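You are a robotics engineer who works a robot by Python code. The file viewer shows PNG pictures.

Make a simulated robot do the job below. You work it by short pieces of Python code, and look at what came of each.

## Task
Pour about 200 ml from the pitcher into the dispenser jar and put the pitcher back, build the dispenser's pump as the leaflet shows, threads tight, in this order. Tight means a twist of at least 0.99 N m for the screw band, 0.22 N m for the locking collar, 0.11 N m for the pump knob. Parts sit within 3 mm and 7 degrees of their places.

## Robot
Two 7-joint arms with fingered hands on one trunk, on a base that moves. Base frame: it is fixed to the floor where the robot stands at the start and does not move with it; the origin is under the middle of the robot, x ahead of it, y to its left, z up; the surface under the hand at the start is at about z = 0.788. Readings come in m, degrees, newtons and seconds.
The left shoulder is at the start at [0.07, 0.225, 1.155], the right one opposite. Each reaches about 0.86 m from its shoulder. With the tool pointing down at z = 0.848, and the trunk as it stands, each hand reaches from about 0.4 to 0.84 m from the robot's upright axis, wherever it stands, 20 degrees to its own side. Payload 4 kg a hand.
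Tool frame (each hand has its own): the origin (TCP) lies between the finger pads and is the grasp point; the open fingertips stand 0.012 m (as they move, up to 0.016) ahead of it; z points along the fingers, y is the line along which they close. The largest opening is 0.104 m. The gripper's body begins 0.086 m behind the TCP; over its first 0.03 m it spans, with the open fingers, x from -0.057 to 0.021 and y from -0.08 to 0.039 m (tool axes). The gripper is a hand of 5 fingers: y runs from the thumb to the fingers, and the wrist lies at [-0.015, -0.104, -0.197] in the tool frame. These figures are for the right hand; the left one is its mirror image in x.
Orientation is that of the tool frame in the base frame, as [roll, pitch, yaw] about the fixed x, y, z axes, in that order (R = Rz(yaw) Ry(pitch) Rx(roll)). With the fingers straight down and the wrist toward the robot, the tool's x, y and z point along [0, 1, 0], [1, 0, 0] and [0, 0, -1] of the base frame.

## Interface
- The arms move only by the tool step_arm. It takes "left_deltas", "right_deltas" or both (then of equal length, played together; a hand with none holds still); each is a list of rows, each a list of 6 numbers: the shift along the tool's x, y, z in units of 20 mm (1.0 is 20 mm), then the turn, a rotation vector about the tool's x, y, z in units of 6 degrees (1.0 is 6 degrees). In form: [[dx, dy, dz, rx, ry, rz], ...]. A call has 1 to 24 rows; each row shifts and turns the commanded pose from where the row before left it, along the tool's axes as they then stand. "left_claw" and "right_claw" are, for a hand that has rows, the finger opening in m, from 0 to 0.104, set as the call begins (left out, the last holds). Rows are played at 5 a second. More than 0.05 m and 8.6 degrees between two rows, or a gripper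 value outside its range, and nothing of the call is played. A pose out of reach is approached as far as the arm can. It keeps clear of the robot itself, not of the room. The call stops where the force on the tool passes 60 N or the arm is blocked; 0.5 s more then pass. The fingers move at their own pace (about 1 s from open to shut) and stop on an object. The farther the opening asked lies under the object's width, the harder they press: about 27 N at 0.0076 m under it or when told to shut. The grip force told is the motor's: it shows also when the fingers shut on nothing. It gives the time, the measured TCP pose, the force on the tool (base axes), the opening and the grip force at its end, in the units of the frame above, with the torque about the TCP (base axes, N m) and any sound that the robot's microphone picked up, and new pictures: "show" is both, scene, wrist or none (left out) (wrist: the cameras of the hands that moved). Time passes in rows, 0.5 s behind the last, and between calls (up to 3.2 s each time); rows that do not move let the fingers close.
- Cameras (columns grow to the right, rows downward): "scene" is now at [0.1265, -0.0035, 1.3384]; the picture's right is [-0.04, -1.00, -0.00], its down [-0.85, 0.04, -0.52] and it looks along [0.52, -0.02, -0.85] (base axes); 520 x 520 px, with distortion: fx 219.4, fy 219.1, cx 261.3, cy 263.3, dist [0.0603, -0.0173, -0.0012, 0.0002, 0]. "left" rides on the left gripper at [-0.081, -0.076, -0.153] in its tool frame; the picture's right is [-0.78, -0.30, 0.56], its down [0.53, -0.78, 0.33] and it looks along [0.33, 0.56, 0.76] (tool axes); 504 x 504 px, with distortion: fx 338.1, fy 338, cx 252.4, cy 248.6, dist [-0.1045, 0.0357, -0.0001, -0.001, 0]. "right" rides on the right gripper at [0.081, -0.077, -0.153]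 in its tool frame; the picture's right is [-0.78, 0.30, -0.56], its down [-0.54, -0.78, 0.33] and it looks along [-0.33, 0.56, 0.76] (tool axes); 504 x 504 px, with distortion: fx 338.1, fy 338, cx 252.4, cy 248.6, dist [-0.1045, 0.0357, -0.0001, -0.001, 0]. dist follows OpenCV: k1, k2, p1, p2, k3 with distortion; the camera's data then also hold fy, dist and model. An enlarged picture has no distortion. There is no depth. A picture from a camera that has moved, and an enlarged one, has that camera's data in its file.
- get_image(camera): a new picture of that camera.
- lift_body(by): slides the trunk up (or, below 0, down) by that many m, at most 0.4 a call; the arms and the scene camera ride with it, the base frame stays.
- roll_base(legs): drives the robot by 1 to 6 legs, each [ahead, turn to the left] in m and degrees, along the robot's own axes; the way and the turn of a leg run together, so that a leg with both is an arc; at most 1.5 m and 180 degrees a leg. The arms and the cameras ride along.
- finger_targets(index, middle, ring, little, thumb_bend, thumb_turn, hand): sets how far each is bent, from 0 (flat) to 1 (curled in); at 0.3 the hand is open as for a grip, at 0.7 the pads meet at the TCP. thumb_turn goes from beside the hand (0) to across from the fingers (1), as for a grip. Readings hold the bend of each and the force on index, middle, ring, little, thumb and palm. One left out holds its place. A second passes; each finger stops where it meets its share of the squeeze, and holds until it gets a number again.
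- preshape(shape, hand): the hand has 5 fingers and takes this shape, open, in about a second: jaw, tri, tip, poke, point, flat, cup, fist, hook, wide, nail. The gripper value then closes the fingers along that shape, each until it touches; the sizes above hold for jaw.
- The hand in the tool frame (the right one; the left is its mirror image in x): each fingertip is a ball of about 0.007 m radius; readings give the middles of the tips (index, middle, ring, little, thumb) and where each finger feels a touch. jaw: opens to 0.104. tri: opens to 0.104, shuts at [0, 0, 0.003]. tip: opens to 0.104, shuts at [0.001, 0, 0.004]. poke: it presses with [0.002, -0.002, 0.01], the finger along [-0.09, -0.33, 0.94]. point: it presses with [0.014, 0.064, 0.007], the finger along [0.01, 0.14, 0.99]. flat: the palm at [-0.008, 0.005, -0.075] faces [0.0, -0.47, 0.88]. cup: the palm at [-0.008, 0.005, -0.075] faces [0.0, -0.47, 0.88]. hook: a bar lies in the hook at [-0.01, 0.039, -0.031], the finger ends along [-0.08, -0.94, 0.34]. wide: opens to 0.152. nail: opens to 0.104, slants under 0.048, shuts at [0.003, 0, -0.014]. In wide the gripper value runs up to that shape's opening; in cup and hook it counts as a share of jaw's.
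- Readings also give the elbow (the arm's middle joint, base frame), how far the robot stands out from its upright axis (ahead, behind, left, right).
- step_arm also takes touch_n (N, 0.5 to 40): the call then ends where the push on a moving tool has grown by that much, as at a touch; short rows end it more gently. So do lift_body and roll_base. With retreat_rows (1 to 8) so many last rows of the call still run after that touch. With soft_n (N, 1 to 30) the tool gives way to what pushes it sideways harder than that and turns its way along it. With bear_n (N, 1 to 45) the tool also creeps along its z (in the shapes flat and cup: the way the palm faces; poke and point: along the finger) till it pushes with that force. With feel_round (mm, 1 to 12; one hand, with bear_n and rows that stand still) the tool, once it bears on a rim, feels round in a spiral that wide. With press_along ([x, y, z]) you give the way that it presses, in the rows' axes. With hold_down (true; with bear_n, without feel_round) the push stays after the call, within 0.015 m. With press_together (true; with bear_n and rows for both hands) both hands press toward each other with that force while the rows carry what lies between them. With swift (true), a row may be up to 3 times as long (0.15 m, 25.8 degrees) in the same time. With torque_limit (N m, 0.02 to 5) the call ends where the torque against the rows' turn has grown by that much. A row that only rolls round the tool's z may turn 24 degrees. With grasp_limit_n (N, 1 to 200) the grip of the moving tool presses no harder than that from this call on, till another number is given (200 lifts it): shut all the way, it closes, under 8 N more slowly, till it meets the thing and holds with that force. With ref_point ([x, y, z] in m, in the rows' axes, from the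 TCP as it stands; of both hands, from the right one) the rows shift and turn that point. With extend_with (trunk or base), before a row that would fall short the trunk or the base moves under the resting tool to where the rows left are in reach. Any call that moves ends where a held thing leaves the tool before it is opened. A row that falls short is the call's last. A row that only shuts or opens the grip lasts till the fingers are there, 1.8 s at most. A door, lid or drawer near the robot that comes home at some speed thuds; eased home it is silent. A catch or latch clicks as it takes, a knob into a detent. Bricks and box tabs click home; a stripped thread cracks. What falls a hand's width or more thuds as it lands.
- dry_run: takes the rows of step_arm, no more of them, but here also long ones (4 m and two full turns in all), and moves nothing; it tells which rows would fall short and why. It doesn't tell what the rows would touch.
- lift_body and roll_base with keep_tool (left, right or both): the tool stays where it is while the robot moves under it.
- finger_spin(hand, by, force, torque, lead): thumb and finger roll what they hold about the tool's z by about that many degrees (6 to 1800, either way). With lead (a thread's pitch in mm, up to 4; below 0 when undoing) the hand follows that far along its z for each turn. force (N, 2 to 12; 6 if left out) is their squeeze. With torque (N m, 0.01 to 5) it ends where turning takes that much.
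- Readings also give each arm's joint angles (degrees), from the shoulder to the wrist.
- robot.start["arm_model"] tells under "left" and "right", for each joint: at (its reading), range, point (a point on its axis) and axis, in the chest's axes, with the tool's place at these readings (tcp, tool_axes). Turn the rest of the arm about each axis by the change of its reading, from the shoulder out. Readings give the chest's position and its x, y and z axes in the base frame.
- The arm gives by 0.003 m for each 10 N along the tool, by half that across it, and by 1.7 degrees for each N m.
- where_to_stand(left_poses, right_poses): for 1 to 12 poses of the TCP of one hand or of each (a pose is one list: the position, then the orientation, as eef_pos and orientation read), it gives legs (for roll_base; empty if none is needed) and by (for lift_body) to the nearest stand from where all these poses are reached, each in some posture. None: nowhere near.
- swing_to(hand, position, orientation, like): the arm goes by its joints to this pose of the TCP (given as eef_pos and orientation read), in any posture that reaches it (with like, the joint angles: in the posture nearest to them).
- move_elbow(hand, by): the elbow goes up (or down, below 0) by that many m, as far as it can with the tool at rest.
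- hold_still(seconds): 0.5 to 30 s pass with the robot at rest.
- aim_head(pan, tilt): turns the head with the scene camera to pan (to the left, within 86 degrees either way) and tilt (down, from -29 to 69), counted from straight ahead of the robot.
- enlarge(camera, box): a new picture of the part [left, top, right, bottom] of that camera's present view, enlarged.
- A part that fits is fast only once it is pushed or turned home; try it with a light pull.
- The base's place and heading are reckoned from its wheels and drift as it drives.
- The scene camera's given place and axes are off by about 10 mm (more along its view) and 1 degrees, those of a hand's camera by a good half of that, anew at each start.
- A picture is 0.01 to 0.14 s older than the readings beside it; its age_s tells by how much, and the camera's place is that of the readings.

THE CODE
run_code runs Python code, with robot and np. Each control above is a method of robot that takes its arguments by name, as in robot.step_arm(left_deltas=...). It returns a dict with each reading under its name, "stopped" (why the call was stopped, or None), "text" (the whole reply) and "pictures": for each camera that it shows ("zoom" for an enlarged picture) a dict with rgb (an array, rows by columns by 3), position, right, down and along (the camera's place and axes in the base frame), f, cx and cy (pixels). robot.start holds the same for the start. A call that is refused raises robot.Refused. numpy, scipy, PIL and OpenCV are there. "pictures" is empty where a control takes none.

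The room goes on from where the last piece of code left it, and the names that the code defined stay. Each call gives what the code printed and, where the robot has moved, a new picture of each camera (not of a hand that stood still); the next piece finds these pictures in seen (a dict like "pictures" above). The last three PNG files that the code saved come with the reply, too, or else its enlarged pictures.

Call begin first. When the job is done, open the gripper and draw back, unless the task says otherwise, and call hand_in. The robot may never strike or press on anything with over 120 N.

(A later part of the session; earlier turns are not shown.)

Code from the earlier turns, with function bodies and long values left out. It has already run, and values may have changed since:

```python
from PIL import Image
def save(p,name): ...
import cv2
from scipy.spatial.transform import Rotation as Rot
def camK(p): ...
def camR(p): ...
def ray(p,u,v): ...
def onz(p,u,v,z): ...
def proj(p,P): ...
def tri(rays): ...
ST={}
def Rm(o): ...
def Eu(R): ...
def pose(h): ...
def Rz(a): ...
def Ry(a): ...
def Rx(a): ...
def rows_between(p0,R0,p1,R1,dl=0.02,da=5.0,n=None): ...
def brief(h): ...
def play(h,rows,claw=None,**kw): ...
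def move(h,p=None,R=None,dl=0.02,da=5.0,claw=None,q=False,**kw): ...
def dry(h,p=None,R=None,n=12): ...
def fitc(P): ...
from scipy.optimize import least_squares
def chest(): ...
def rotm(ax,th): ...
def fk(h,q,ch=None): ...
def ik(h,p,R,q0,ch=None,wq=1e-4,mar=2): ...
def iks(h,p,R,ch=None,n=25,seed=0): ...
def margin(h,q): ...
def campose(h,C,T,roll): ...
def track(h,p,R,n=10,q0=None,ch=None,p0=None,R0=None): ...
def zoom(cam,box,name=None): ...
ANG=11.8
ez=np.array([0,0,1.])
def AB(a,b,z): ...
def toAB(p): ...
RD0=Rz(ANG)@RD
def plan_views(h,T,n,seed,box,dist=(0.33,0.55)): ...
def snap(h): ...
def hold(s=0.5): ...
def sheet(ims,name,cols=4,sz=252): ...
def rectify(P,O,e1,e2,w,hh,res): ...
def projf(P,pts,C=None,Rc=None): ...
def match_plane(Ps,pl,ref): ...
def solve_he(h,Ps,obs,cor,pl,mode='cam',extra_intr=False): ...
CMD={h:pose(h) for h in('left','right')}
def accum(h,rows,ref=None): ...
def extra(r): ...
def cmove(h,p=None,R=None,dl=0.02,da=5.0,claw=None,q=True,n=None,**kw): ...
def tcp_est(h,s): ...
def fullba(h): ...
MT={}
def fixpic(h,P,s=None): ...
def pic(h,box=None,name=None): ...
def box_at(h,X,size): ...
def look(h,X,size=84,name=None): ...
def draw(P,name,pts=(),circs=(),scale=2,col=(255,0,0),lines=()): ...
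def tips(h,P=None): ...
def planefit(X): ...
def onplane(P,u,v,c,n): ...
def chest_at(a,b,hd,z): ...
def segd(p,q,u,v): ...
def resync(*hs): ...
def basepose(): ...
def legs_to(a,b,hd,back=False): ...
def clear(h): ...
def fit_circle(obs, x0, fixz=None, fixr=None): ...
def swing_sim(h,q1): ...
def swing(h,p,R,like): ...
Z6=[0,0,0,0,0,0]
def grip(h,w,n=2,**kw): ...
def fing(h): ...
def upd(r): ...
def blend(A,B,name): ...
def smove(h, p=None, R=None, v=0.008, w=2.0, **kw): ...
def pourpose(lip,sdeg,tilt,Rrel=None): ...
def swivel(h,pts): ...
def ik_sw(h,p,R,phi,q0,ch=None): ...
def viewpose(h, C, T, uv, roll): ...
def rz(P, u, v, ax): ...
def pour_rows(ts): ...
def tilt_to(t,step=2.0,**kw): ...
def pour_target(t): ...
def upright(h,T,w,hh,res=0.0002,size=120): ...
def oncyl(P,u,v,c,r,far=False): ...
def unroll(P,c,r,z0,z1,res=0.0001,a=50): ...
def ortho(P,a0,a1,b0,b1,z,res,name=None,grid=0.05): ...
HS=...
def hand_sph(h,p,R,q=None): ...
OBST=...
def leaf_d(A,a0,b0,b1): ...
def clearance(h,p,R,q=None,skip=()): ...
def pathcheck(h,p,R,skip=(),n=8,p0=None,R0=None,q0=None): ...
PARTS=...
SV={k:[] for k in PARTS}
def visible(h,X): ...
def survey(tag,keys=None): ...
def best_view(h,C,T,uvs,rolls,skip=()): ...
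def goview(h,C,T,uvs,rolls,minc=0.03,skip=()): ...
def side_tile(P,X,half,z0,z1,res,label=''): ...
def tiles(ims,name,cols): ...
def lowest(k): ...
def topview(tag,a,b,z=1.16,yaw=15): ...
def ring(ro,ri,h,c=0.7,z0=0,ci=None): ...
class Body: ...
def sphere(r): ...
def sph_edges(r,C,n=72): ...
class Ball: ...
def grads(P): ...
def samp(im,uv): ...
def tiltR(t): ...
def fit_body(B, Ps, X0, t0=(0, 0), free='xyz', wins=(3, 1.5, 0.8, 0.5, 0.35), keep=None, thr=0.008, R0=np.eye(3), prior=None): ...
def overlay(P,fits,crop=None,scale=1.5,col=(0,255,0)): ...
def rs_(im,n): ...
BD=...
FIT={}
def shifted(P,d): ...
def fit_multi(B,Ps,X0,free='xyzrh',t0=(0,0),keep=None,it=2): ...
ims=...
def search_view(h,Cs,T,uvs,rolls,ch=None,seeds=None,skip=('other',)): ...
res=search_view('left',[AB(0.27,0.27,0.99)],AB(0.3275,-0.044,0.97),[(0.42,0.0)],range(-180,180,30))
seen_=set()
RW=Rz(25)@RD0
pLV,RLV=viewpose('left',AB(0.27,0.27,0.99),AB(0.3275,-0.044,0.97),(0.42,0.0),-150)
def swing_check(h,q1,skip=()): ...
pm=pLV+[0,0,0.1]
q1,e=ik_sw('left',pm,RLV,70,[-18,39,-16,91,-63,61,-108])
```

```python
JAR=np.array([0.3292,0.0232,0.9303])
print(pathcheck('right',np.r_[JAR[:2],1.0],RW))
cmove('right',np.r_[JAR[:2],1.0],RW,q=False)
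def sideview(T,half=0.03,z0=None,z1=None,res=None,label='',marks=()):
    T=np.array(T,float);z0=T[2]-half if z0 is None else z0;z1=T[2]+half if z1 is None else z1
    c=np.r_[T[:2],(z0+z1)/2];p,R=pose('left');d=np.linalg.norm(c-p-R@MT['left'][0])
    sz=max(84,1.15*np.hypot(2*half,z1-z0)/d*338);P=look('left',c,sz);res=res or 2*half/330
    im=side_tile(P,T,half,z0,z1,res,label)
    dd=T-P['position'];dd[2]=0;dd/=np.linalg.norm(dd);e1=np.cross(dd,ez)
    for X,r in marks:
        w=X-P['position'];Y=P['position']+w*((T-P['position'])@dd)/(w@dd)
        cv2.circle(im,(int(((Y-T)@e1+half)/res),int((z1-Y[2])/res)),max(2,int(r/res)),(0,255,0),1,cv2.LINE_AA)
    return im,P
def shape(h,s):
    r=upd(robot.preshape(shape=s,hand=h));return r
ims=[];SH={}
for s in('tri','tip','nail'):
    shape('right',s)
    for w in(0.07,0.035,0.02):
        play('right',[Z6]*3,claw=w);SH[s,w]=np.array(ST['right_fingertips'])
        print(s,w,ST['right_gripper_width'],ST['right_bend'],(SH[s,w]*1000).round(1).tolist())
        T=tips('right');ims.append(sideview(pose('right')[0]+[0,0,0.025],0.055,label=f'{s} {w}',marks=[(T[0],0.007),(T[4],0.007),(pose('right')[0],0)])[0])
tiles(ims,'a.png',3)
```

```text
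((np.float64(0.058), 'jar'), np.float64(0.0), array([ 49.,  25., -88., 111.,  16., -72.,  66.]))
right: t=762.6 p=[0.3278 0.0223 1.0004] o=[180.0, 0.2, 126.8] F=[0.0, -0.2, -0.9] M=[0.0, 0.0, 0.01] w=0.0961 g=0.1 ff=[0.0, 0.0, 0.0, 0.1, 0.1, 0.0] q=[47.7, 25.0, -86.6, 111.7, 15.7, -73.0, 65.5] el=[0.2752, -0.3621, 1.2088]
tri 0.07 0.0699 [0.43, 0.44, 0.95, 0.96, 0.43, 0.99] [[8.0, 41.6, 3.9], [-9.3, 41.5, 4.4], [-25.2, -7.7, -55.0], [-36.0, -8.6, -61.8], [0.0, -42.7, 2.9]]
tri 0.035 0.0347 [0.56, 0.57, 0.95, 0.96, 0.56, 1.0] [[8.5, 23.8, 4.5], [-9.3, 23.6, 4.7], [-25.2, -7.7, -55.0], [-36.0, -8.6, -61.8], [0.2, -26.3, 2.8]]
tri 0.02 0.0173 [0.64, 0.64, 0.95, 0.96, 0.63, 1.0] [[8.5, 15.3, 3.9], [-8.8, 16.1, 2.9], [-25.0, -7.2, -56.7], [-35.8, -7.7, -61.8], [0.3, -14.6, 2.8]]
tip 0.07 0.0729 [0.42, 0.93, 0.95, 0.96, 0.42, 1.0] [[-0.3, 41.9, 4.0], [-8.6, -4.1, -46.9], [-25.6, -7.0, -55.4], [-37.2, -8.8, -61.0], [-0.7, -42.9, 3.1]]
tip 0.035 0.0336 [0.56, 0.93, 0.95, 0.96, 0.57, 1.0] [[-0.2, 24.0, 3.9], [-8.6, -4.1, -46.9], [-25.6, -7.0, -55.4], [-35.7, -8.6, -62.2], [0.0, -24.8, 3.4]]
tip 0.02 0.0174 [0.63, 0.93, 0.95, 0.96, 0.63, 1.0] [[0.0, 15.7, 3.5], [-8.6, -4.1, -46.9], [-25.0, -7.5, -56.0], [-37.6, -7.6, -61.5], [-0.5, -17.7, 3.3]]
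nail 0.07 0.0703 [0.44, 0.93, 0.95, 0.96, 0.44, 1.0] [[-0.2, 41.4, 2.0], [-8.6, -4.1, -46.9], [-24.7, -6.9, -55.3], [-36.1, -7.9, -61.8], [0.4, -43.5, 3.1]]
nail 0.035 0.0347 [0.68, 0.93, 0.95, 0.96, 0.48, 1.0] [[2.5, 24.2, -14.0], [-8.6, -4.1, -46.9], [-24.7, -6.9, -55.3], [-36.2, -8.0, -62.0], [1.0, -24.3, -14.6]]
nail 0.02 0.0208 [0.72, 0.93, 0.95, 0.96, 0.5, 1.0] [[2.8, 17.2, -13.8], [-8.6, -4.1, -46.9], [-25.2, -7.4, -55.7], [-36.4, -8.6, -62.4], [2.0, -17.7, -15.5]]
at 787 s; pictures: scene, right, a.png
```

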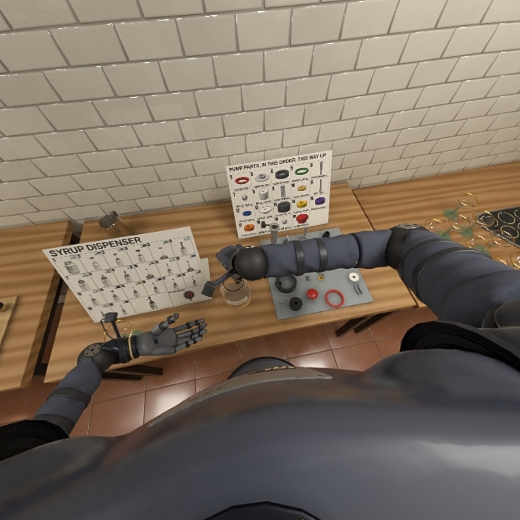

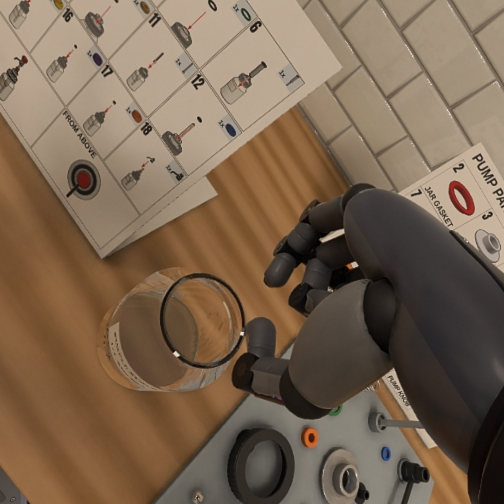

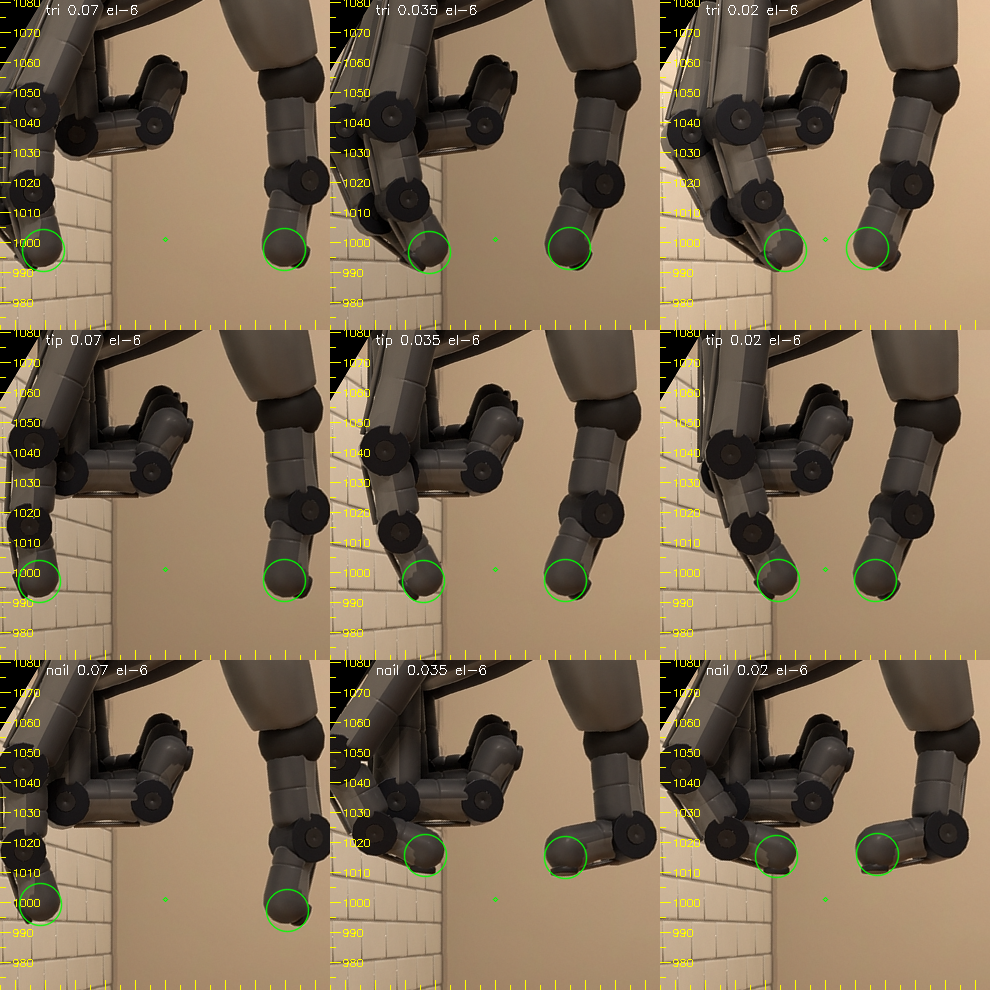

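```python
def finger_caps(h='right'):
    p,R=pose(h);T=np.array(ST[h+'_fingertips']);C=[]
    for i,sg in((0,1),(1,1),(2,1),(3,1),(4,-1)):
        t=T[i]
        if t[2]<-0.035: continue
        if ST[h+'_shape']=='nail' and t[2]<-0.008: j1=t+[0,sg*0.02,-0.006];j2=j1+[0,sg*0.008,-0.03]
        else: j1=t+[0,sg*0.009,-0.018];j2=j1+[0,sg*0.008,-0.035]
        C+=[(p+R@t,p+R@t,0.008),(p+R@t,p+R@j1,0.008),(p+R@j1,p+R@j2,0.0105)]
    return C
def seg_hidden(W,C,caps):
    hid=np.zeros(len(W),bool);d=C-W;L=np.linalg.norm(d,axis=1);d/=L[:,None]
    for a,b,r in caps:
        for t in np.linspace(0,1,1 if np.allclose(a,b) else 6):
            v=a+(b-a)*t-W;s=(v*d).sum(1);hid|=(s>0)&(np.linalg.norm(v-d*s[:,None],axis=1)<r)
    return hid
def mk_keep(others=(),caps=None,extra_f=None):
    def keep(W,L,P):
        k=np.ones(len(W),bool);cp=P.get('caps') if caps is None else caps
        if cp: k&=~seg_hidden(W,P['position'],cp)
        for F in others:
            B=F['B']
            if not isinstance(B,Body): continue
            X=(W-F['X'])@F['R'];C=F['R'].T@(P['position']-F['X']);d=C-X;d/=np.linalg.norm(d,axis=1)[:,None]
            s0=np.maximum(((np.array([0,0,B.p[:,1].mean()])-X)*d).sum(1)-B.size/2,0)
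            k&=~B.hidden(X+d*s0[:,None],C)
        if extra_f is not None: k&=extra_f(W,L,P)
        return k
    return keep
def shot(h,X,rad):
    p,R=pose(h);d=np.linalg.norm(np.array(X)-p-R@MT[h][0]);P=look(h,X,max(84,2.3*rad/d*338));P['caps']=finger_caps('right');grads(P);return P
def fit2d(B,P,X0,t=(0,0),keep=None,wins=(2.5,1.5,0.8,0.5,0.35),R0=np.eye(3)):
    X0=np.array(X0,float);w=X0-P['position'];w/=np.linalg.norm(w)
    return fit_body(B,[P],X0,t,free='xyz',wins=wins,keep=keep,R0=R0,prior=lambda x:np.array([(x[:3]-X0)@w*1e4]))
def locate(B,X0,rad,h='right',wins=(2.5,1.5,0.8,0.5,0.35),keep=None,zc=None):
    # part resting at known height X0[2]
    P=shot(h,np.array(X0)+[0,0,B.p[:,1].mean() if zc is None else zc],rad);F=fit_body(B,[P],X0,free='xy',wins=wins,keep=keep or mk_keep());F['P']=P;return F
def tool(X,P): return P['tR'].T@(X-P['tp'])
def mm(v): return (np.array(v)*1000).round(2)
def rel(h,d,**kw): return cmove(h,CMD[h][0]+np.array(d,float),**kw)
def down(h,dist,touch=2.0,dl=0.001,**kw):
    p0,R0=CMD[h];rows=rows_between(p0,R0,p0-[0,0,dist],R0,dl);n=len(rows);done=0;hit=False
    for i in range(0,n,24):
        r=upd(robot.step_arm(**{h+'_deltas':rows[i:i+24]},touch_n=touch,**kw))
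        e=extra(r)
        if r['stopped'] or e: hit=True;print('  ',[x[:110] for x in e]);break
    CMD[h]=(np.r_[p0[:2],pose(h)[0][2]] if hit else p0-[0,0,dist],R0)
    print(f"  down: hit={hit} z={pose(h)[0][2]:.4f} F={ST[h+'_wrist_force']} ff={ST[h+'_finger forces']}");return hit
def safe_move(h,p,R=None,minc=0.012,skip=(),**kw):
    R=CMD[h][1] if R is None else R;w,e,q=pathcheck(h,np.array(p,float),R,skip,n=6)
    if w[0]<minc: raise RuntimeError(f'path too close {w}')
    kw.setdefault('dl',0.02);kw.setdefault('da',4);r=cmove(h,p,R,**kw)
    if r['stopped'] or extra(r): raise RuntimeError('move fell short')
    return r
MAT=0.7893
BD['gasket']=Body([(27,0),(29.5,0),(31,4.5),(36,4.5),(36,7.5),(27,7.5)],skip=(1,2))
shape('right','tri');play('right',[Z6]*2,claw=0.09)
Xg=np.r_[FIT['gasket']['X'][:2],0.7892]
RG=Rz(15)@RD0
safe_move('right',np.r_[Xg[:2],1.02],RG);safe_move('right',np.r_[Xg[:2],0.835],RG);hold()
F=locate(BD['gasket'],Xg,0.045);print(mm(F['X']-Xg),F['err'],F['frac'],mm(tool(F['X'],F['P'])));brief('right')
Image.fromarray(overlay(F['P'],[F])).save('a.png')
```

```text
[-0.31  0.36  0.  ] 0.0520726640269387 1.0 [ 0.19  1.82 47.55]
right: t=801.1 p=[ 0.319  -0.3427  0.8371] o=[179.9, 0.1, 116.9] F=[-0.2, 0.4, 0.1] M=[0.0, -0.01, 0.01] w=0.0907 g=0.1 ff=[0.0, 0.0, 0.1, 0.1, 0.1, 0.0] q=[22.3, 67.6, -87.0, 99.0, -26.8, -24.5, 99.6] el=[0.1504, -0.5679, 1.2791]
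at 802 s; pictures: scene, right, a.png
```

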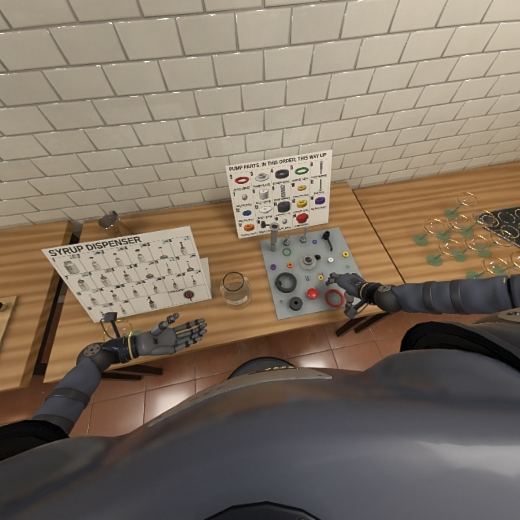

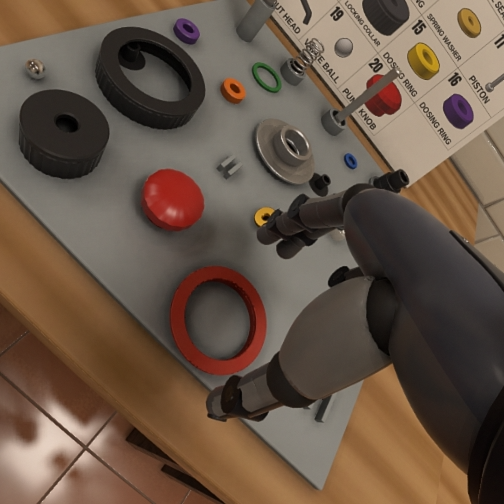

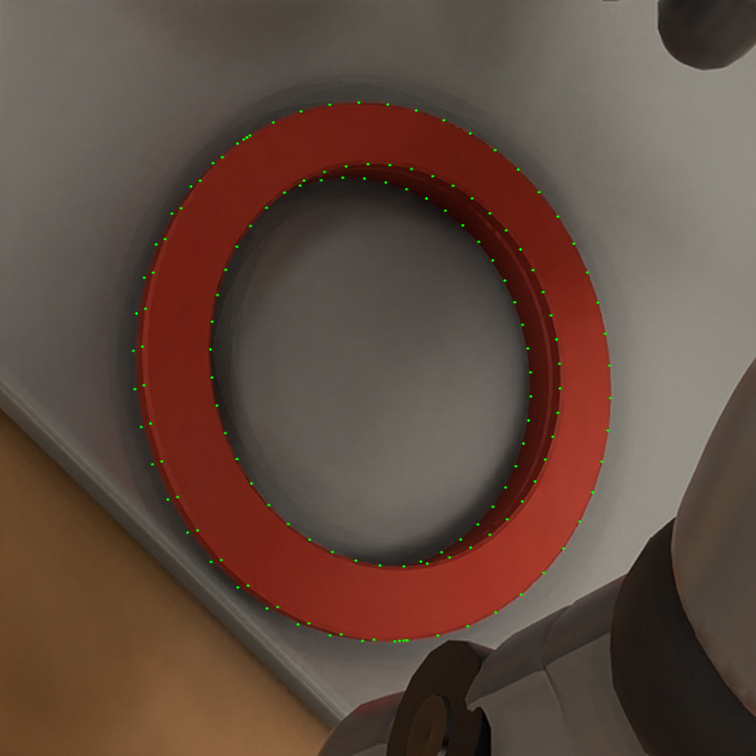

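```python
def trim(h,P=None,g=1.0):
    p,R=CMD[h];pm,Rm_=(P['tp'],P['tR']) if P is not None else pose(h)
    CMD[h]=(p+g*(pm-p),Rot.from_rotvec(g*Rot.from_matrix(Rm_@R.T).as_rotvec()).as_matrix()@R)
trim('right',F['P'])
cmove('right',np.r_[F['X'][:2],0.808],RG,dl=0.008);hold()
F=locate(BD['gasket'],F['X'],0.045);print(mm(tool(F['X'],F['P'])),F['P']['tp']-CMD['right'][0])
down('right',0.011,touch=2.0,dl=0.0005)
hold(2);print(ST['right_mean force'],pose('right')[0]);fing('right')
F2=locate(BD['gasket'],F['X'],0.045);print(mm(tool(F2['X'],F2['P'])),F2['P']['tp'])
```

```text
[ 0.74 -1.31 18.47] [ 0.0022  0.0002 -0.0003]
   ['stopped in row 19 (right hand): the force on the tool changed by as much as was asked; the commanded pose now ']
  down: hit=True z=0.8011 F=[0.2, 0.0, -0.1] ff=[0.0, 0.4, 0.0, 0.1, 0.0, 0.1]
[0.16, 0.06, 0.1] [ 0.3222 -0.3419  0.8012]
  right w=0.0906 g=0.1 ff=[0.0, 0.4, 0.1, 0.0, 0.1, 0.1] bend=[0.36, 0.35, 0.95, 0.96, 0.35, 0.98] F=[0.8, 0.7, 0.6] M=[0.02, 0.0, -0.02]
   tips=[[0.0076, 0.0517, 0.004], [-0.0079, 0.0519, 0.0037], [-0.0244, -0.0067, -0.0559], [-0.0367, -0.0086, -0.0622], [-0.0008, -0.0534, 0.0031]] {'right_touch': [None, [-0.0131, 0.0542, 0.0117], None, None, None]}
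[-0.65  0.51 12.38] [ 0.3217 -0.3422  0.8016]
at 814 s; pictures: scene, right, 538_zoom.png, 541_zoom.png
```

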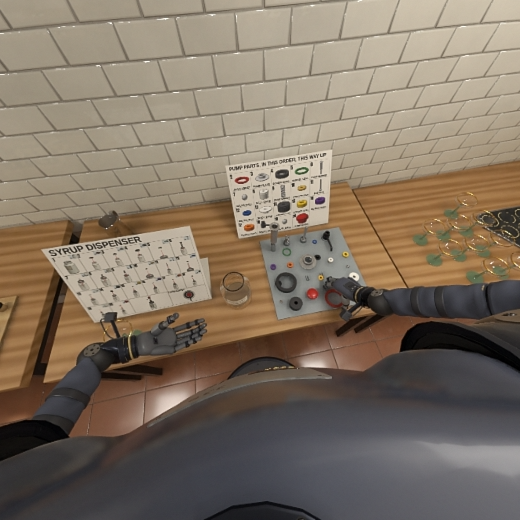

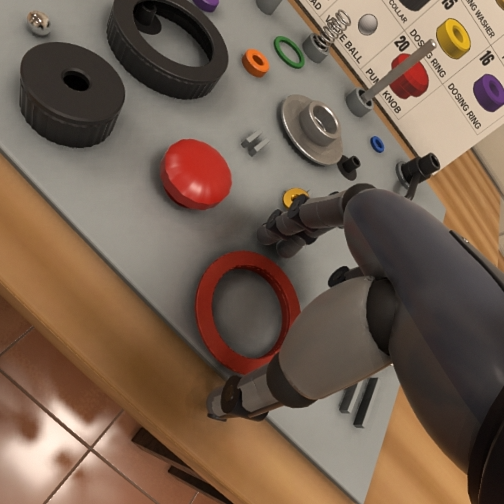

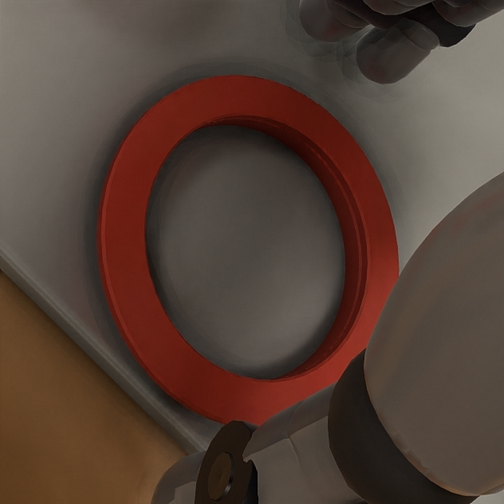

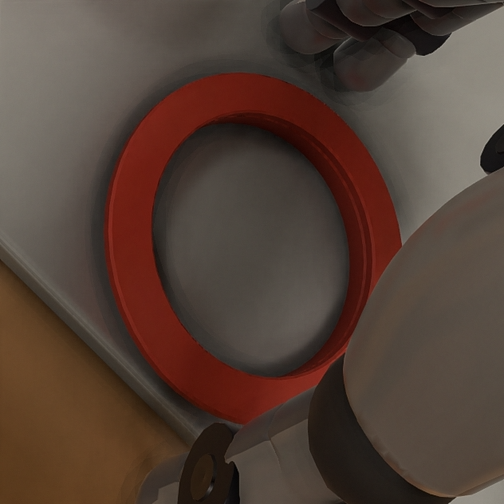

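```python
grip('right',0.0,n=4,grasp_limit_n=6)
rel('right',[0,0,0.012],dl=0.002);fing('right')
rel('right',[0,0,0.03],dl=0.006);hold()
def inhand(B,loc,rad,t=(0,0),free='xyzt',wins=(2.5,1.5,0.8,0.5,0.35),both=False):
    p,R=pose('right');X0=p+R@np.array(loc);zc=[0,0,B.p[:,1].mean()]
    Ps=[shot('right',X0+zc,rad)]+([shot('left',X0+zc,rad)] if both else [])
    X0=Ps[0]['tp']+Ps[0]['tR']@np.array(loc)
    F=fit_body(B,Ps,X0,t,free=free,wins=wins,keep=mk_keep());F['P']=Ps[0];F['Ps']=Ps;F['loc']=tool(F['X'],Ps[0])
    print('  in hand',mm(F['loc']),'tilt',np.degrees(F['t']).round(1),'err %.3f frac %.2f'%(F['err'],F['frac']));return F
H=inhand(BD['gasket'],[0,0,0.012],0.045);Image.fromarray(overlay(H['P'],[H])).save('a.png');fing('right')
```

```text
right w=0.0646 g=5.1 ff=[2.7, 3.4, 0.1, 0.1, 5.9, 0.0] bend=[0.46, 0.46, 0.99, 1.0, 0.45, 0.99] F=[-0.1, 0.2, 0.4] M=[0.0, 0.0, -0.04]
   tips=[[0.0089, 0.0376, 0.0045], [-0.009, 0.0389, 0.0046], [-0.0245, -0.0069, -0.061], [-0.0357, -0.0086, -0.0676], [0.0, -0.042, 0.0028]] {'right_touch': [[0.0077, 0.0322, 0.004], [-0.0074, 0.0344, 0.0041], None, None, [-0.0017, -0.0365, 0.0033]]}
  right w=0.0645 g=5.8 ff=[2.7, 3.3, 0.0, 0.1, 5.2, 0.0] bend=[0.46, 0.46, 1.0, 1.0, 0.45, 0.99] F=[-0.3, -0.5, 0.5] M=[0.04, 0.0, 0.03]
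   tips=[[0.0089, 0.0376, 0.0045], [-0.0087, 0.038, 0.0051], [-0.0246, -0.0052, -0.0655], [-0.0372, -0.0054, -0.0709], [0.0, -0.042, 0.0028]] {'right_touch': [[0.0063, 0.0332, 0.0038], [-0.0077, 0.0332, 0.0047], None, None, [0.0003, -0.0367, 0.0046]]}
  in hand [-1.08 -1.17 11.85] tilt [ 0.7 -0.8] err 0.061 frac 0.89
  right w=0.0644 g=6.3 ff=[2.6, 3.1, 0.0, 0.0, 5.0, 0.0] bend=[0.46, 0.46, 1.0, 1.0, 0.45, 1.0] F=[0.1, 0.2, -0.4] M=[-0.02, -0.01, 0.03]
   tips=[[0.0089, 0.0376, 0.0045], [-0.0087, 0.038, 0.0051], [-0.0258, -0.0046, -0.0662], [-0.0372, -0.0054, -0.0709], [0.0, -0.042, 0.0028]] {'right_touch': [[0.0066, 0.0335, 0.0042], [-0.0076, 0.0333, 0.0043], None, None, [-0.0008, -0.0365, 0.0055]]}
at 823 s; pictures: scene, right, a.png
```

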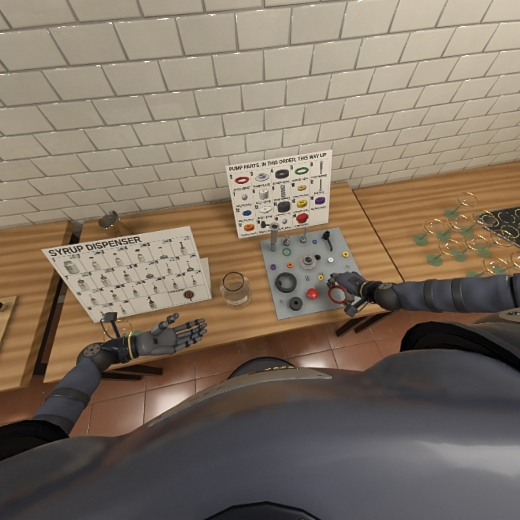

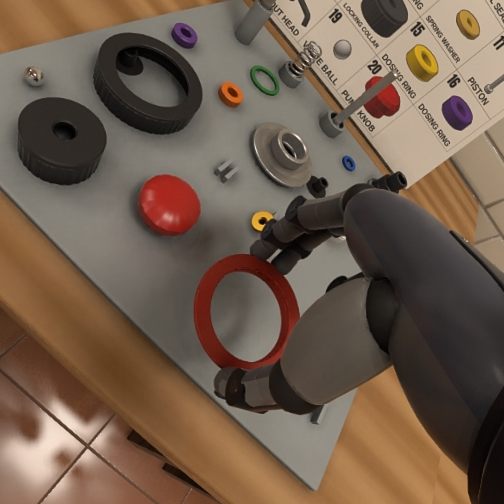

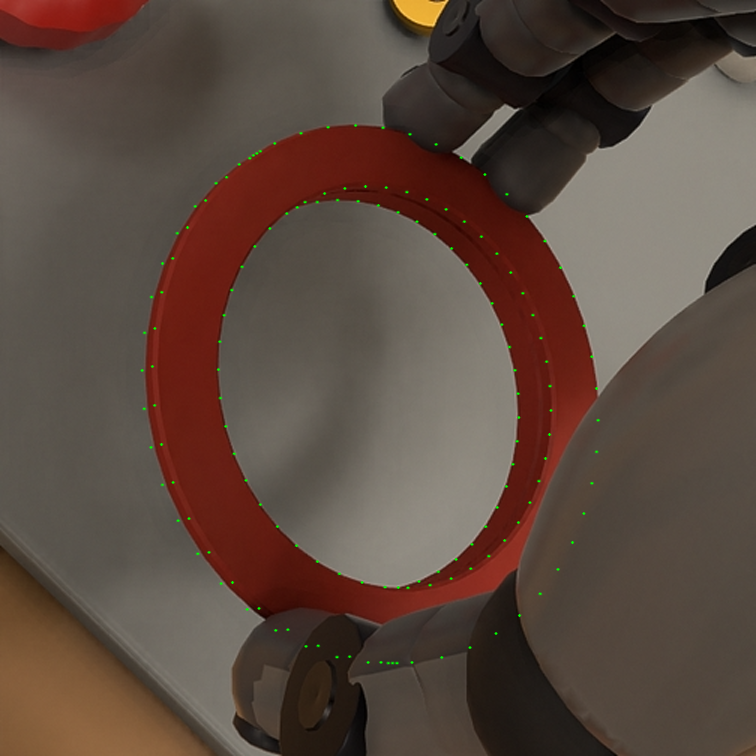

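```python
JB=Body([(31.7,-12),(35.4,-12),(35.4,0),(31.7,0)],skip=(0,1))
def carry(p,R,zc=1.0,dl=0.015):
    p0=CMD['right'][0];p=np.array(p,float)
    if p0[2]<zc-0.005: safe_move('right',np.r_[p0[:2],zc],dl=dl,minc=-1)
    safe_move('right',np.r_[p[:2],max(zc,p[2])],R,dl=dl)
    if p[2]<zc: safe_move('right',p,R,dl=dl*0.7,minc=-1)
def align_meas(TB,Xt,B,loc,rad,t=(0,0),free='xyzt',name='a.png',tt=(0,0),tkeep=None,wins=(2.5,1.5,0.8,0.5,0.35),ctr=None,twins=(2.5,1.5,0.8,0.5,0.35),hkeep=None):
    hold();p,R=pose('right');Xh=p+R@np.array(loc);c=(np.array(Xt)+Xh)/2 if ctr is None else ctr
    Ps=[shot('right',c,rad),shot('left',c,rad)];Xh=Ps[0]['tp']+Ps[0]['tR']@np.array(loc)
    H0=dict(B=B,X=Xh,R=tiltR(t));G=[fit2d(TB,P,Xt,tt,keep=mk_keep([H0],extra_f=tkeep),wins=twins) for P in Ps]
    X,res=tri([(P['position'],(g['X']-P['position'])/np.linalg.norm(g['X']-P['position'])) for P,g in zip(Ps,G)])
    G=[fit2d(TB,P,X,tt,keep=mk_keep([H0],extra_f=tkeep),wins=(1.0,0.6,0.4)) for P in Ps]
    Qs=[shifted(P,X-g['X']) for P,g in zip(Ps,G)];T=dict(B=TB,X=X,R=tiltR(tt))
    kp=mk_keep([T],extra_f=hkeep);Xh=Xh+X-G[0]['X']
    G2=[fit2d(B,Q,Xh,t,keep=kp,wins=wins) for Q in Qs]
    Xh2,res2=tri([(P['position'],(g['X']-P['position'])/np.linalg.norm(g['X']-P['position'])) for P,g in zip(Qs,G2)])
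    H=fit_body(B,Qs,Xh2,t,free=free,wins=(1.2,0.8,0.5,0.35),keep=kp);H['T']=T;H['Qs']=Qs;H['d']=H['X']-X
    H['loc']=tool(H['X']-(X-G[0]['X']),Ps[0]);H['P']=Ps[0]
    print('  target',X,'res',mm(res),'err',[round(g['err'],2) for g in G],'| held-target mm',mm(H['d']),'tilt',np.degrees(H['t']).round(1),'res',mm(res2),'err %.2f frac %.2f'%(H['err'],H['frac']),'loc',mm(H['loc']))
    if name:
        a=overlay(Qs[0],[H,T],scale=1.2);b=overlay(Qs[1],[H,T],scale=1.2)
        up=projf(Qs[1],X+[0,0,0.01])[0]-projf(Qs[1],X)[0];ang=np.degrees(np.arctan2(up[0],-up[1]))
        b=cv2.warpAffine(b,cv2.getRotationMatrix2D((b.shape[1]/2,b.shape[0]/2),ang,1),b.shape[1::-1])
        tiles([a,b],name,2)
    return H
carry(np.r_[JAR[:2],0.9303+0.012+0.012]-RW@np.r_[H['loc'][:2],0],RW)
A=align_meas(JB,JAR,BD['gasket'],H['loc'],0.045,t=H['t'])
```

```text
! ['heard: thud', 'stopped in row 11 (right hand): the held thing left the tool; the commanded pose is now the measured one']
  STOP stopped in row 11 (right hand): the held thing left the tool; the commanded pose is now the measured one
Traceback (most recent call last):
  File "code73", line 27, in <module>
    carry(np.r_[JAR[:2],0.9303+0.012+0.012]-RW@np.r_[H['loc'][:2],0],RW)
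    ~~~~~^^^^^^^^^^^^^^^^^^^^^^^^^^^^^^^^^^^^^^^^^^^^^^^^^^^^^^^^^^^^^^^
  File "code73", line 5, in carry
    if p0[2]<zc-0.005: safe_move('right',np.r_[p0[:2],zc],dl=dl,minc=-1)
                       ~~~~~~~~~^^^^^^^^^^^^^^^^^^^^^^^^^^^^^^^^^^^^^^^^
  File "code70", line 53, in safe_move
    if r['stopped'] or extra(r): raise RuntimeError('move fell short')
                                 ^^^^^^^^^^^^^^^^^^^^^^^^^^^^^^^^^^^^^
RuntimeError: move fell short
at 828 s; pictures: scene, right
```

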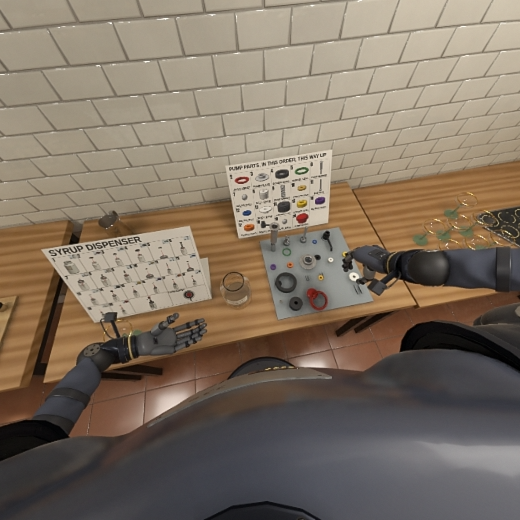

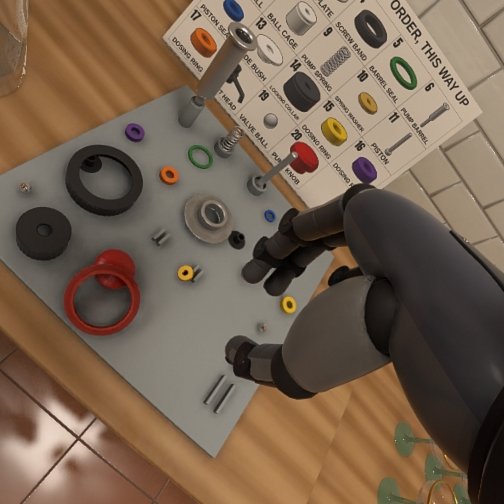

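```python
resync('right');brief('right')
play('right',[Z6]*3,claw=0.09);hold()
Pa=shot('right',AB(0.25,-0.34,0.80),0.06)
print(toAB(onz(fixpic('right',seen['right']),102,299,0.805)))
safe_move('right',AB(0.25,-0.33,0.92),Rz(-25)@RD0);hold()
Pb=shot('right',AB(0.25,-0.34,0.80),0.06)
tiles([Pa['rgb'],Pb['rgb']],'a.png',2)
```

```text
right: t=828.2 p=[ 0.3205 -0.3412  0.9992] o=[-179.7, 0.0, 116.8] F=[-0.1, 0.7, -0.2] M=[0.0, 0.01, -0.02] w=0.0405 g=0.0 ff=[0.1, 0.0, 0.0, 0.0, 0.0, 0.0] q=[35.4, 88.9, -85.8, 127.3, 7.6, -29.6, 71.9] el=[0.1119, -0.6092, 1.3927]
[ 0.2445 -0.3356  0.805 ]
at 838 s; pictures: scene, right, a.png
```

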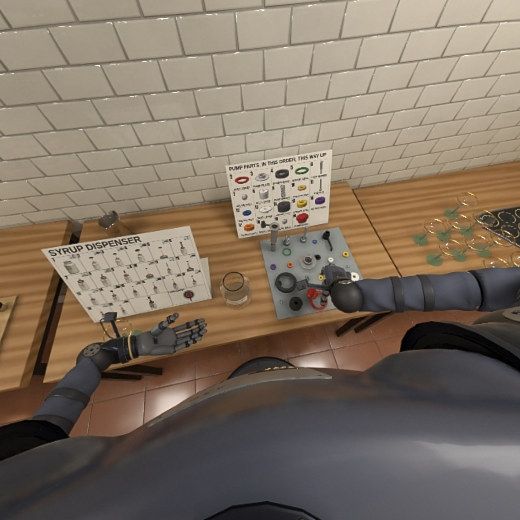

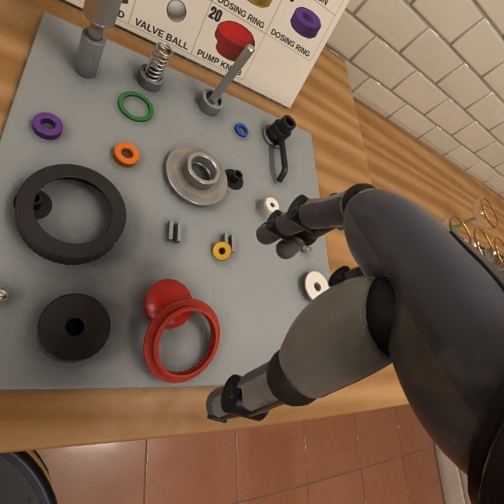

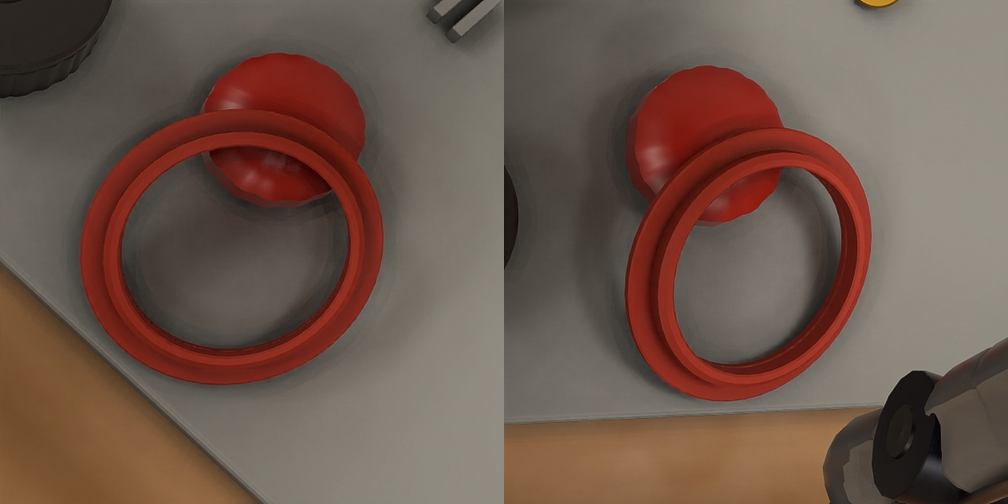

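```python
BD['gasket']=Body([(27,0),(29.6,0),(31,1.4),(31,5),(36,5),(36,7.7),(35.7,8),(27.3,8),(27,7.7)],skip=(6,8))
pa=[(80,265),(100,185),(150,128),(235,108),(320,130),(372,185),(383,240),(355,320),(290,372),(215,384),(130,360)]
pb=[(121,290),(140,215),(195,150),(265,127),(330,150),(366,220),(355,300),(295,375),(220,401),(150,370)]
def fit_circle3(obs,X0,t0,r):
    rays=[ray(P,u,v) for P,pts in obs for u,v in pts];O=np.array([x[0] for x in rays]);W=np.array([x[1] for x in rays])
    def f(x):
        n=tiltR(x[3:5])[:,2];X=O+W*(((x[:3]-O)@n)/(W@n))[:,None];return np.linalg.norm(X-x[:3],axis=1)-r
    s=least_squares(f,np.r_[X0,t0],x_scale=[1e-3]*3+[.05]*2);return s.x,np.sqrt(np.mean(s.fun**2))
x,e=fit_circle3([(Pa,pa),(Pb,pb)],AB(0.2445,-0.336,0.805),(0.2,-0.35),0.036);print(x,e)
Rinv=tiltR(x[3:5])@Rx(180)
X0=x[:3]-Rinv[:,2]*0.0055
G=fit_body(BD['gasket'],[Pa,Pb],X0,(0,0),free='xyzt',R0=Rinv,wins=(1.5,1,0.6,0.4))
Gc=G['X']+G['R'][:,2]*0.0065;nup=-G['R'][:,2]
print(toAB(Gc),'tilt',np.degrees(np.arccos(nup[2])),'high side dir',np.degrees(np.arctan2(-nup[1],-nup[0]))-ANG,G['err'],G['frac'])
tiles([overlay(Pa,[G],scale=1.2),overlay(Pb,[G],scale=1.2)],'a.png',2)
```

```text
[ 0.3084 -0.2795  0.8054  0.1928 -0.3236] 0.00040955291001430673
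[ 0.2449 -0.3367  0.8039] tilt 24.446724699989318 high side dir 14.598522200053331 0.20646346520621295 0.9035812672176309
at 838 s; pictures: a.png
```

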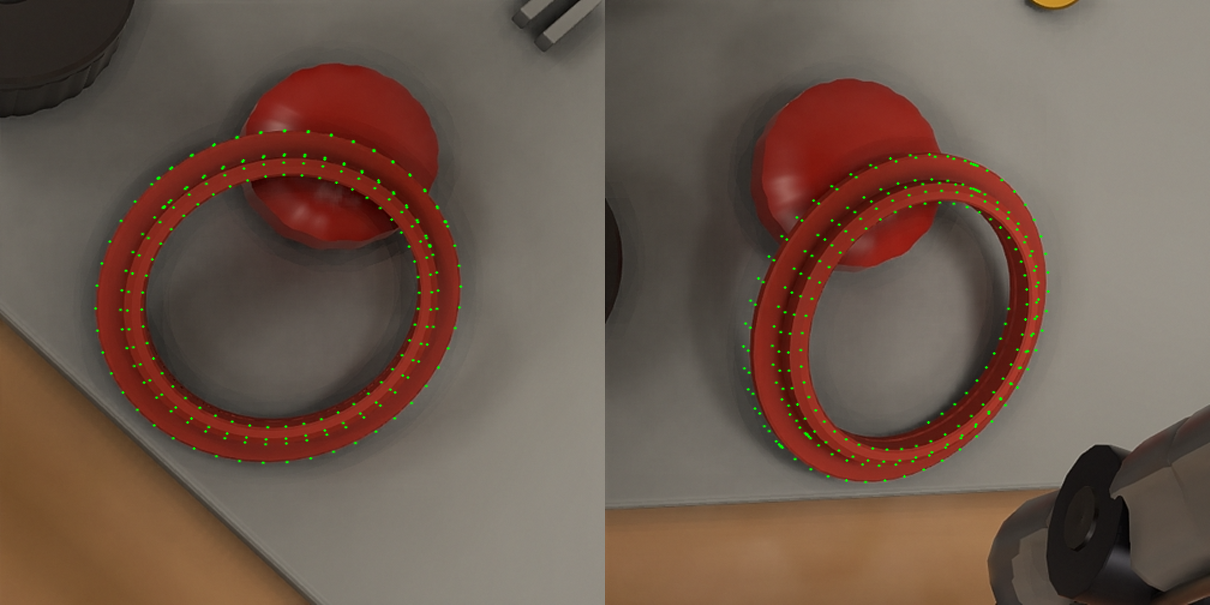

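```python
Gc=np.r_[Gc[:2],0.8057]
YF=14.6-90
def Rflip(th): return Rz(YF)@RD0@Ry(th)
p0,R0=CMD['right'];q=np.array(ST['right_joint angles'])
for (p,R) in [(Gc+[0,0,0.08],Rflip(0)),(Gc+[0,0,0.05],Rflip(-30)),(Gc,Rflip(-30)),(AB(0.27,-0.41,0.85),Rflip(-30)),(AB(0.27,-0.41,0.85),Rflip(10)),(AB(0.27,-0.41,0.85),Rflip(55)),(AB(0.27,-0.41,0.823),Rflip(55))]:
    w,e,q=pathcheck('right',p,R,skip=('table','knob'),n=4,p0=p0,R0=R0,q0=q);p0,R0=p,R
    print(toAB(p).round(3),w,e,q,toAB(p+R@HS[-1,:3]).round(3))
```

```text
[ 0.245 -0.337  0.886] (np.float64(0.054), 'collar') 0.0 [  20.   43.  -70.  108.    9. -104.  139.] [ 0.31  -0.23   1.053]
[ 0.245 -0.337  0.856] (np.float64(0.026), 'collar') 0.0 [  31.   30.  -73.   82.   28. -113.  119.] [ 0.379 -0.212  0.955]
[ 0.245 -0.337  0.806] (np.float64(0.001), 'collar') 0.0 [  30.   25.  -76.   70.   26. -105.  118.] [ 0.379 -0.212  0.905]
[ 0.27 -0.41  0.85] (np.float64(0.014), 'collar') 0.0 [  30.   35.  -69.   77.   26. -106.  110.] [ 0.404 -0.285  0.95 ]
[ 0.27 -0.41  0.85] (np.float64(0.072), 'collar') 0.0 [ 14.  51. -67. 101.   2. -84. 144.] [ 0.306 -0.311  1.03 ]
[ 0.27 -0.41  0.85] (np.float64(0.072), 'collar') 0.0 [-31.   8.   2.  90. -81. -23. 170.] [ 0.166 -0.347  1.02 ]
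[ 0.27  -0.41   0.823] (np.float64(0.067), 'collar') 0.0073 [-27.  -0.  11.  85. -90. -13. 170.] [ 0.166 -0.347  0.993]
at 838 s; pictures: none, as the robot has not moved
```

```python
shape('right','tip');play('right',[Z6]*3,claw=0.085)
safe_move('right',Gc+[0,0,0.08],Rflip(0),skip=('table','knob'))
TIPZ=0.0035
Rp=Rflip(-28)
safe_move('right',Gc-Rp[:,2]*TIPZ+[0,0,0.03],Rp,skip=('table','knob'),minc=0.005,dl=0.01);hold();brief('right');fing('right')
def fit_inv(P,G):
    return fit_body(BD['gasket'],[P],G['X'],G['t'],free='xyzt',R0=Rinv,wins=(2.5,1.5,1,0.6,0.4),keep=mk_keep())
P=shot('right',Gc,0.045);G1=fit_inv(P,G);c=G1['X']+G1['R'][:,2]*0.0065
print(toAB(c),mm(tool(c,P)),np.degrees(np.arccos(-G1['R'][2,2])),G1['err'],G1['frac'],mm(P['tp']-CMD['right'][0]))
Image.fromarray(overlay(P,[G1])).save('a.png')
```

```text
right: t=850.1 p=[ 0.3112 -0.2786  0.8399] o=[180.0, 27.8, 26.5] F=[-0.1, 0.3, 0.1] M=[0.0, 0.03, 0.01] w=0.0842 g=0.1 ff=[0.0, 0.1, 0.0, 0.1, 0.1, 0.0] q=[27.8, 28.4, -70.7, 79.5, 23.2, -110.2, 118.4] el=[0.1978, -0.4014, 1.1516]
  right w=0.0842 g=0.1 ff=[0.0, 0.1, 0.0, 0.1, 0.1, 0.0] bend=[0.37, 0.93, 0.95, 0.96, 0.38, 0.98] F=[-0.1, 0.3, 0.1] M=[0.0, 0.03, 0.01]
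   tips=[[-0.0011, 0.0506, 0.004], [-0.0091, -0.004, -0.0472], [-0.0251, -0.0069, -0.0564], [-0.0373, -0.0084, -0.0615], [0.0, -0.0508, 0.0035]] {}
[ 0.2452 -0.3367  0.8042] [14.27 -0.53 32.17] 23.832437643356137 0.12797121956169205 0.7159763313609467 [ 1.19 -0.1   0.51]
at 851 s; pictures: scene, right, a.png
```

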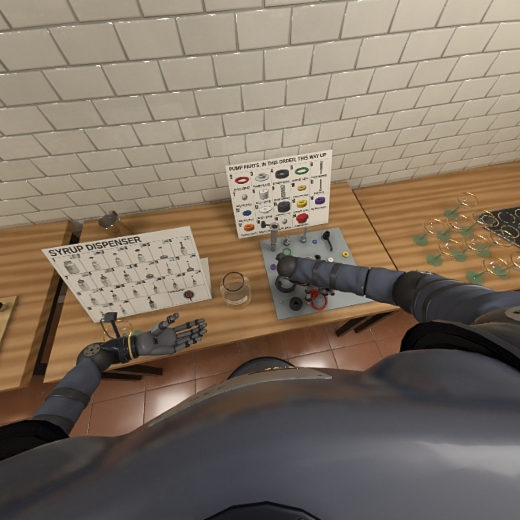

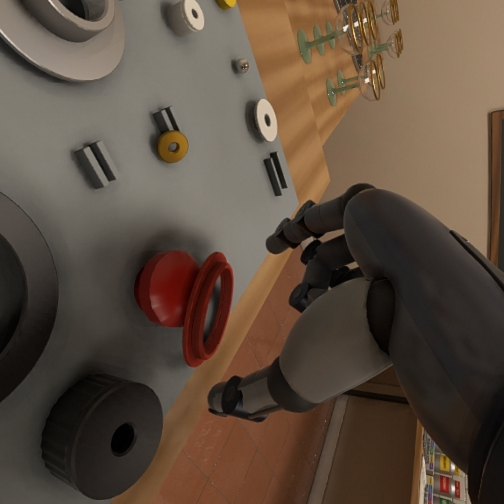

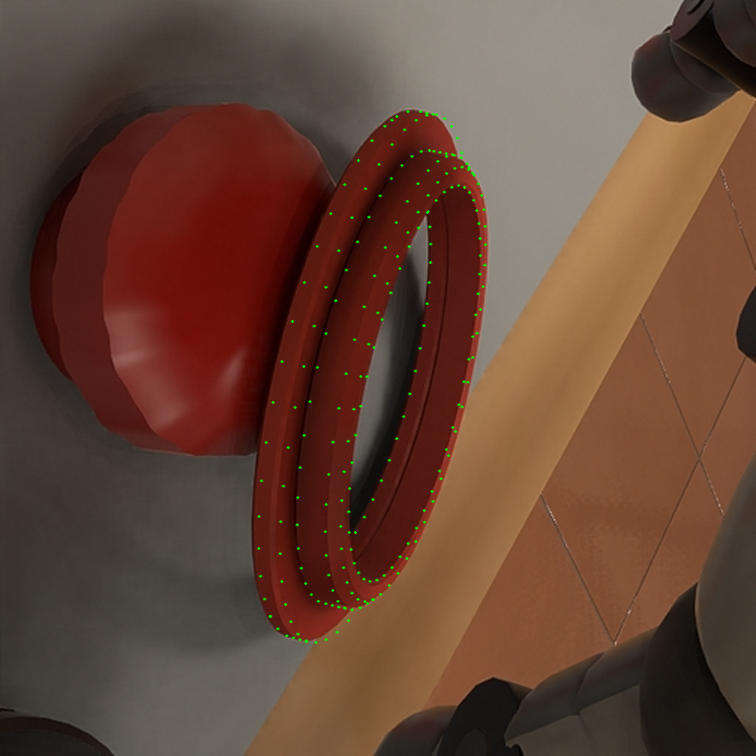

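```python
def servo_tool(X,P,loc,**kw):
    # move so that world point X (as seen in picture P) comes to loc in the tool frame
    d=P['tR']@(tool(X,P)-np.array(loc));kw.setdefault('dl',0.004);return rel('right',d,**kw)
servo_tool(c,P,[-0.0005,0,0.0037],touch_n=2.5);hold();fing('right')
P=shot('right',Gc,0.045);G1=fit_inv(P,G1);c=G1['X']+G1['R'][:,2]*0.0065
print(toAB(c),mm(tool(c,P)),np.degrees(np.arccos(-G1['R'][2,2])),G1['err'],G1['frac'],'normal in tool',P['tR'].T@G1['R'][:,2])
Image.fromarray(overlay(P,[G1])).save('a.png')
```

```text
right w=0.0842 g=0.0 ff=[0.0, 0.0, 0.1, 0.1, 0.0, 0.1] bend=[0.37, 0.93, 0.95, 0.96, 0.38, 0.98] F=[-0.5, -0.4, -0.2] M=[0.01, 0.0, -0.01]
   tips=[[-0.0011, 0.0506, 0.004], [-0.0091, -0.004, -0.0472], [-0.0251, -0.0069, -0.0564], [-0.0373, -0.0084, -0.0615], [0.0, -0.0508, 0.0035]] {}
[ 0.2512 -0.3316  0.8092] [ 3.99 -2.03 -4.31] 24.396880209290874 0.1607482004405525 0.7727272727272727 normal in tool [ 0.7881 -0.0489  0.6135]
at 857 s; pictures: scene, right, a.png
```

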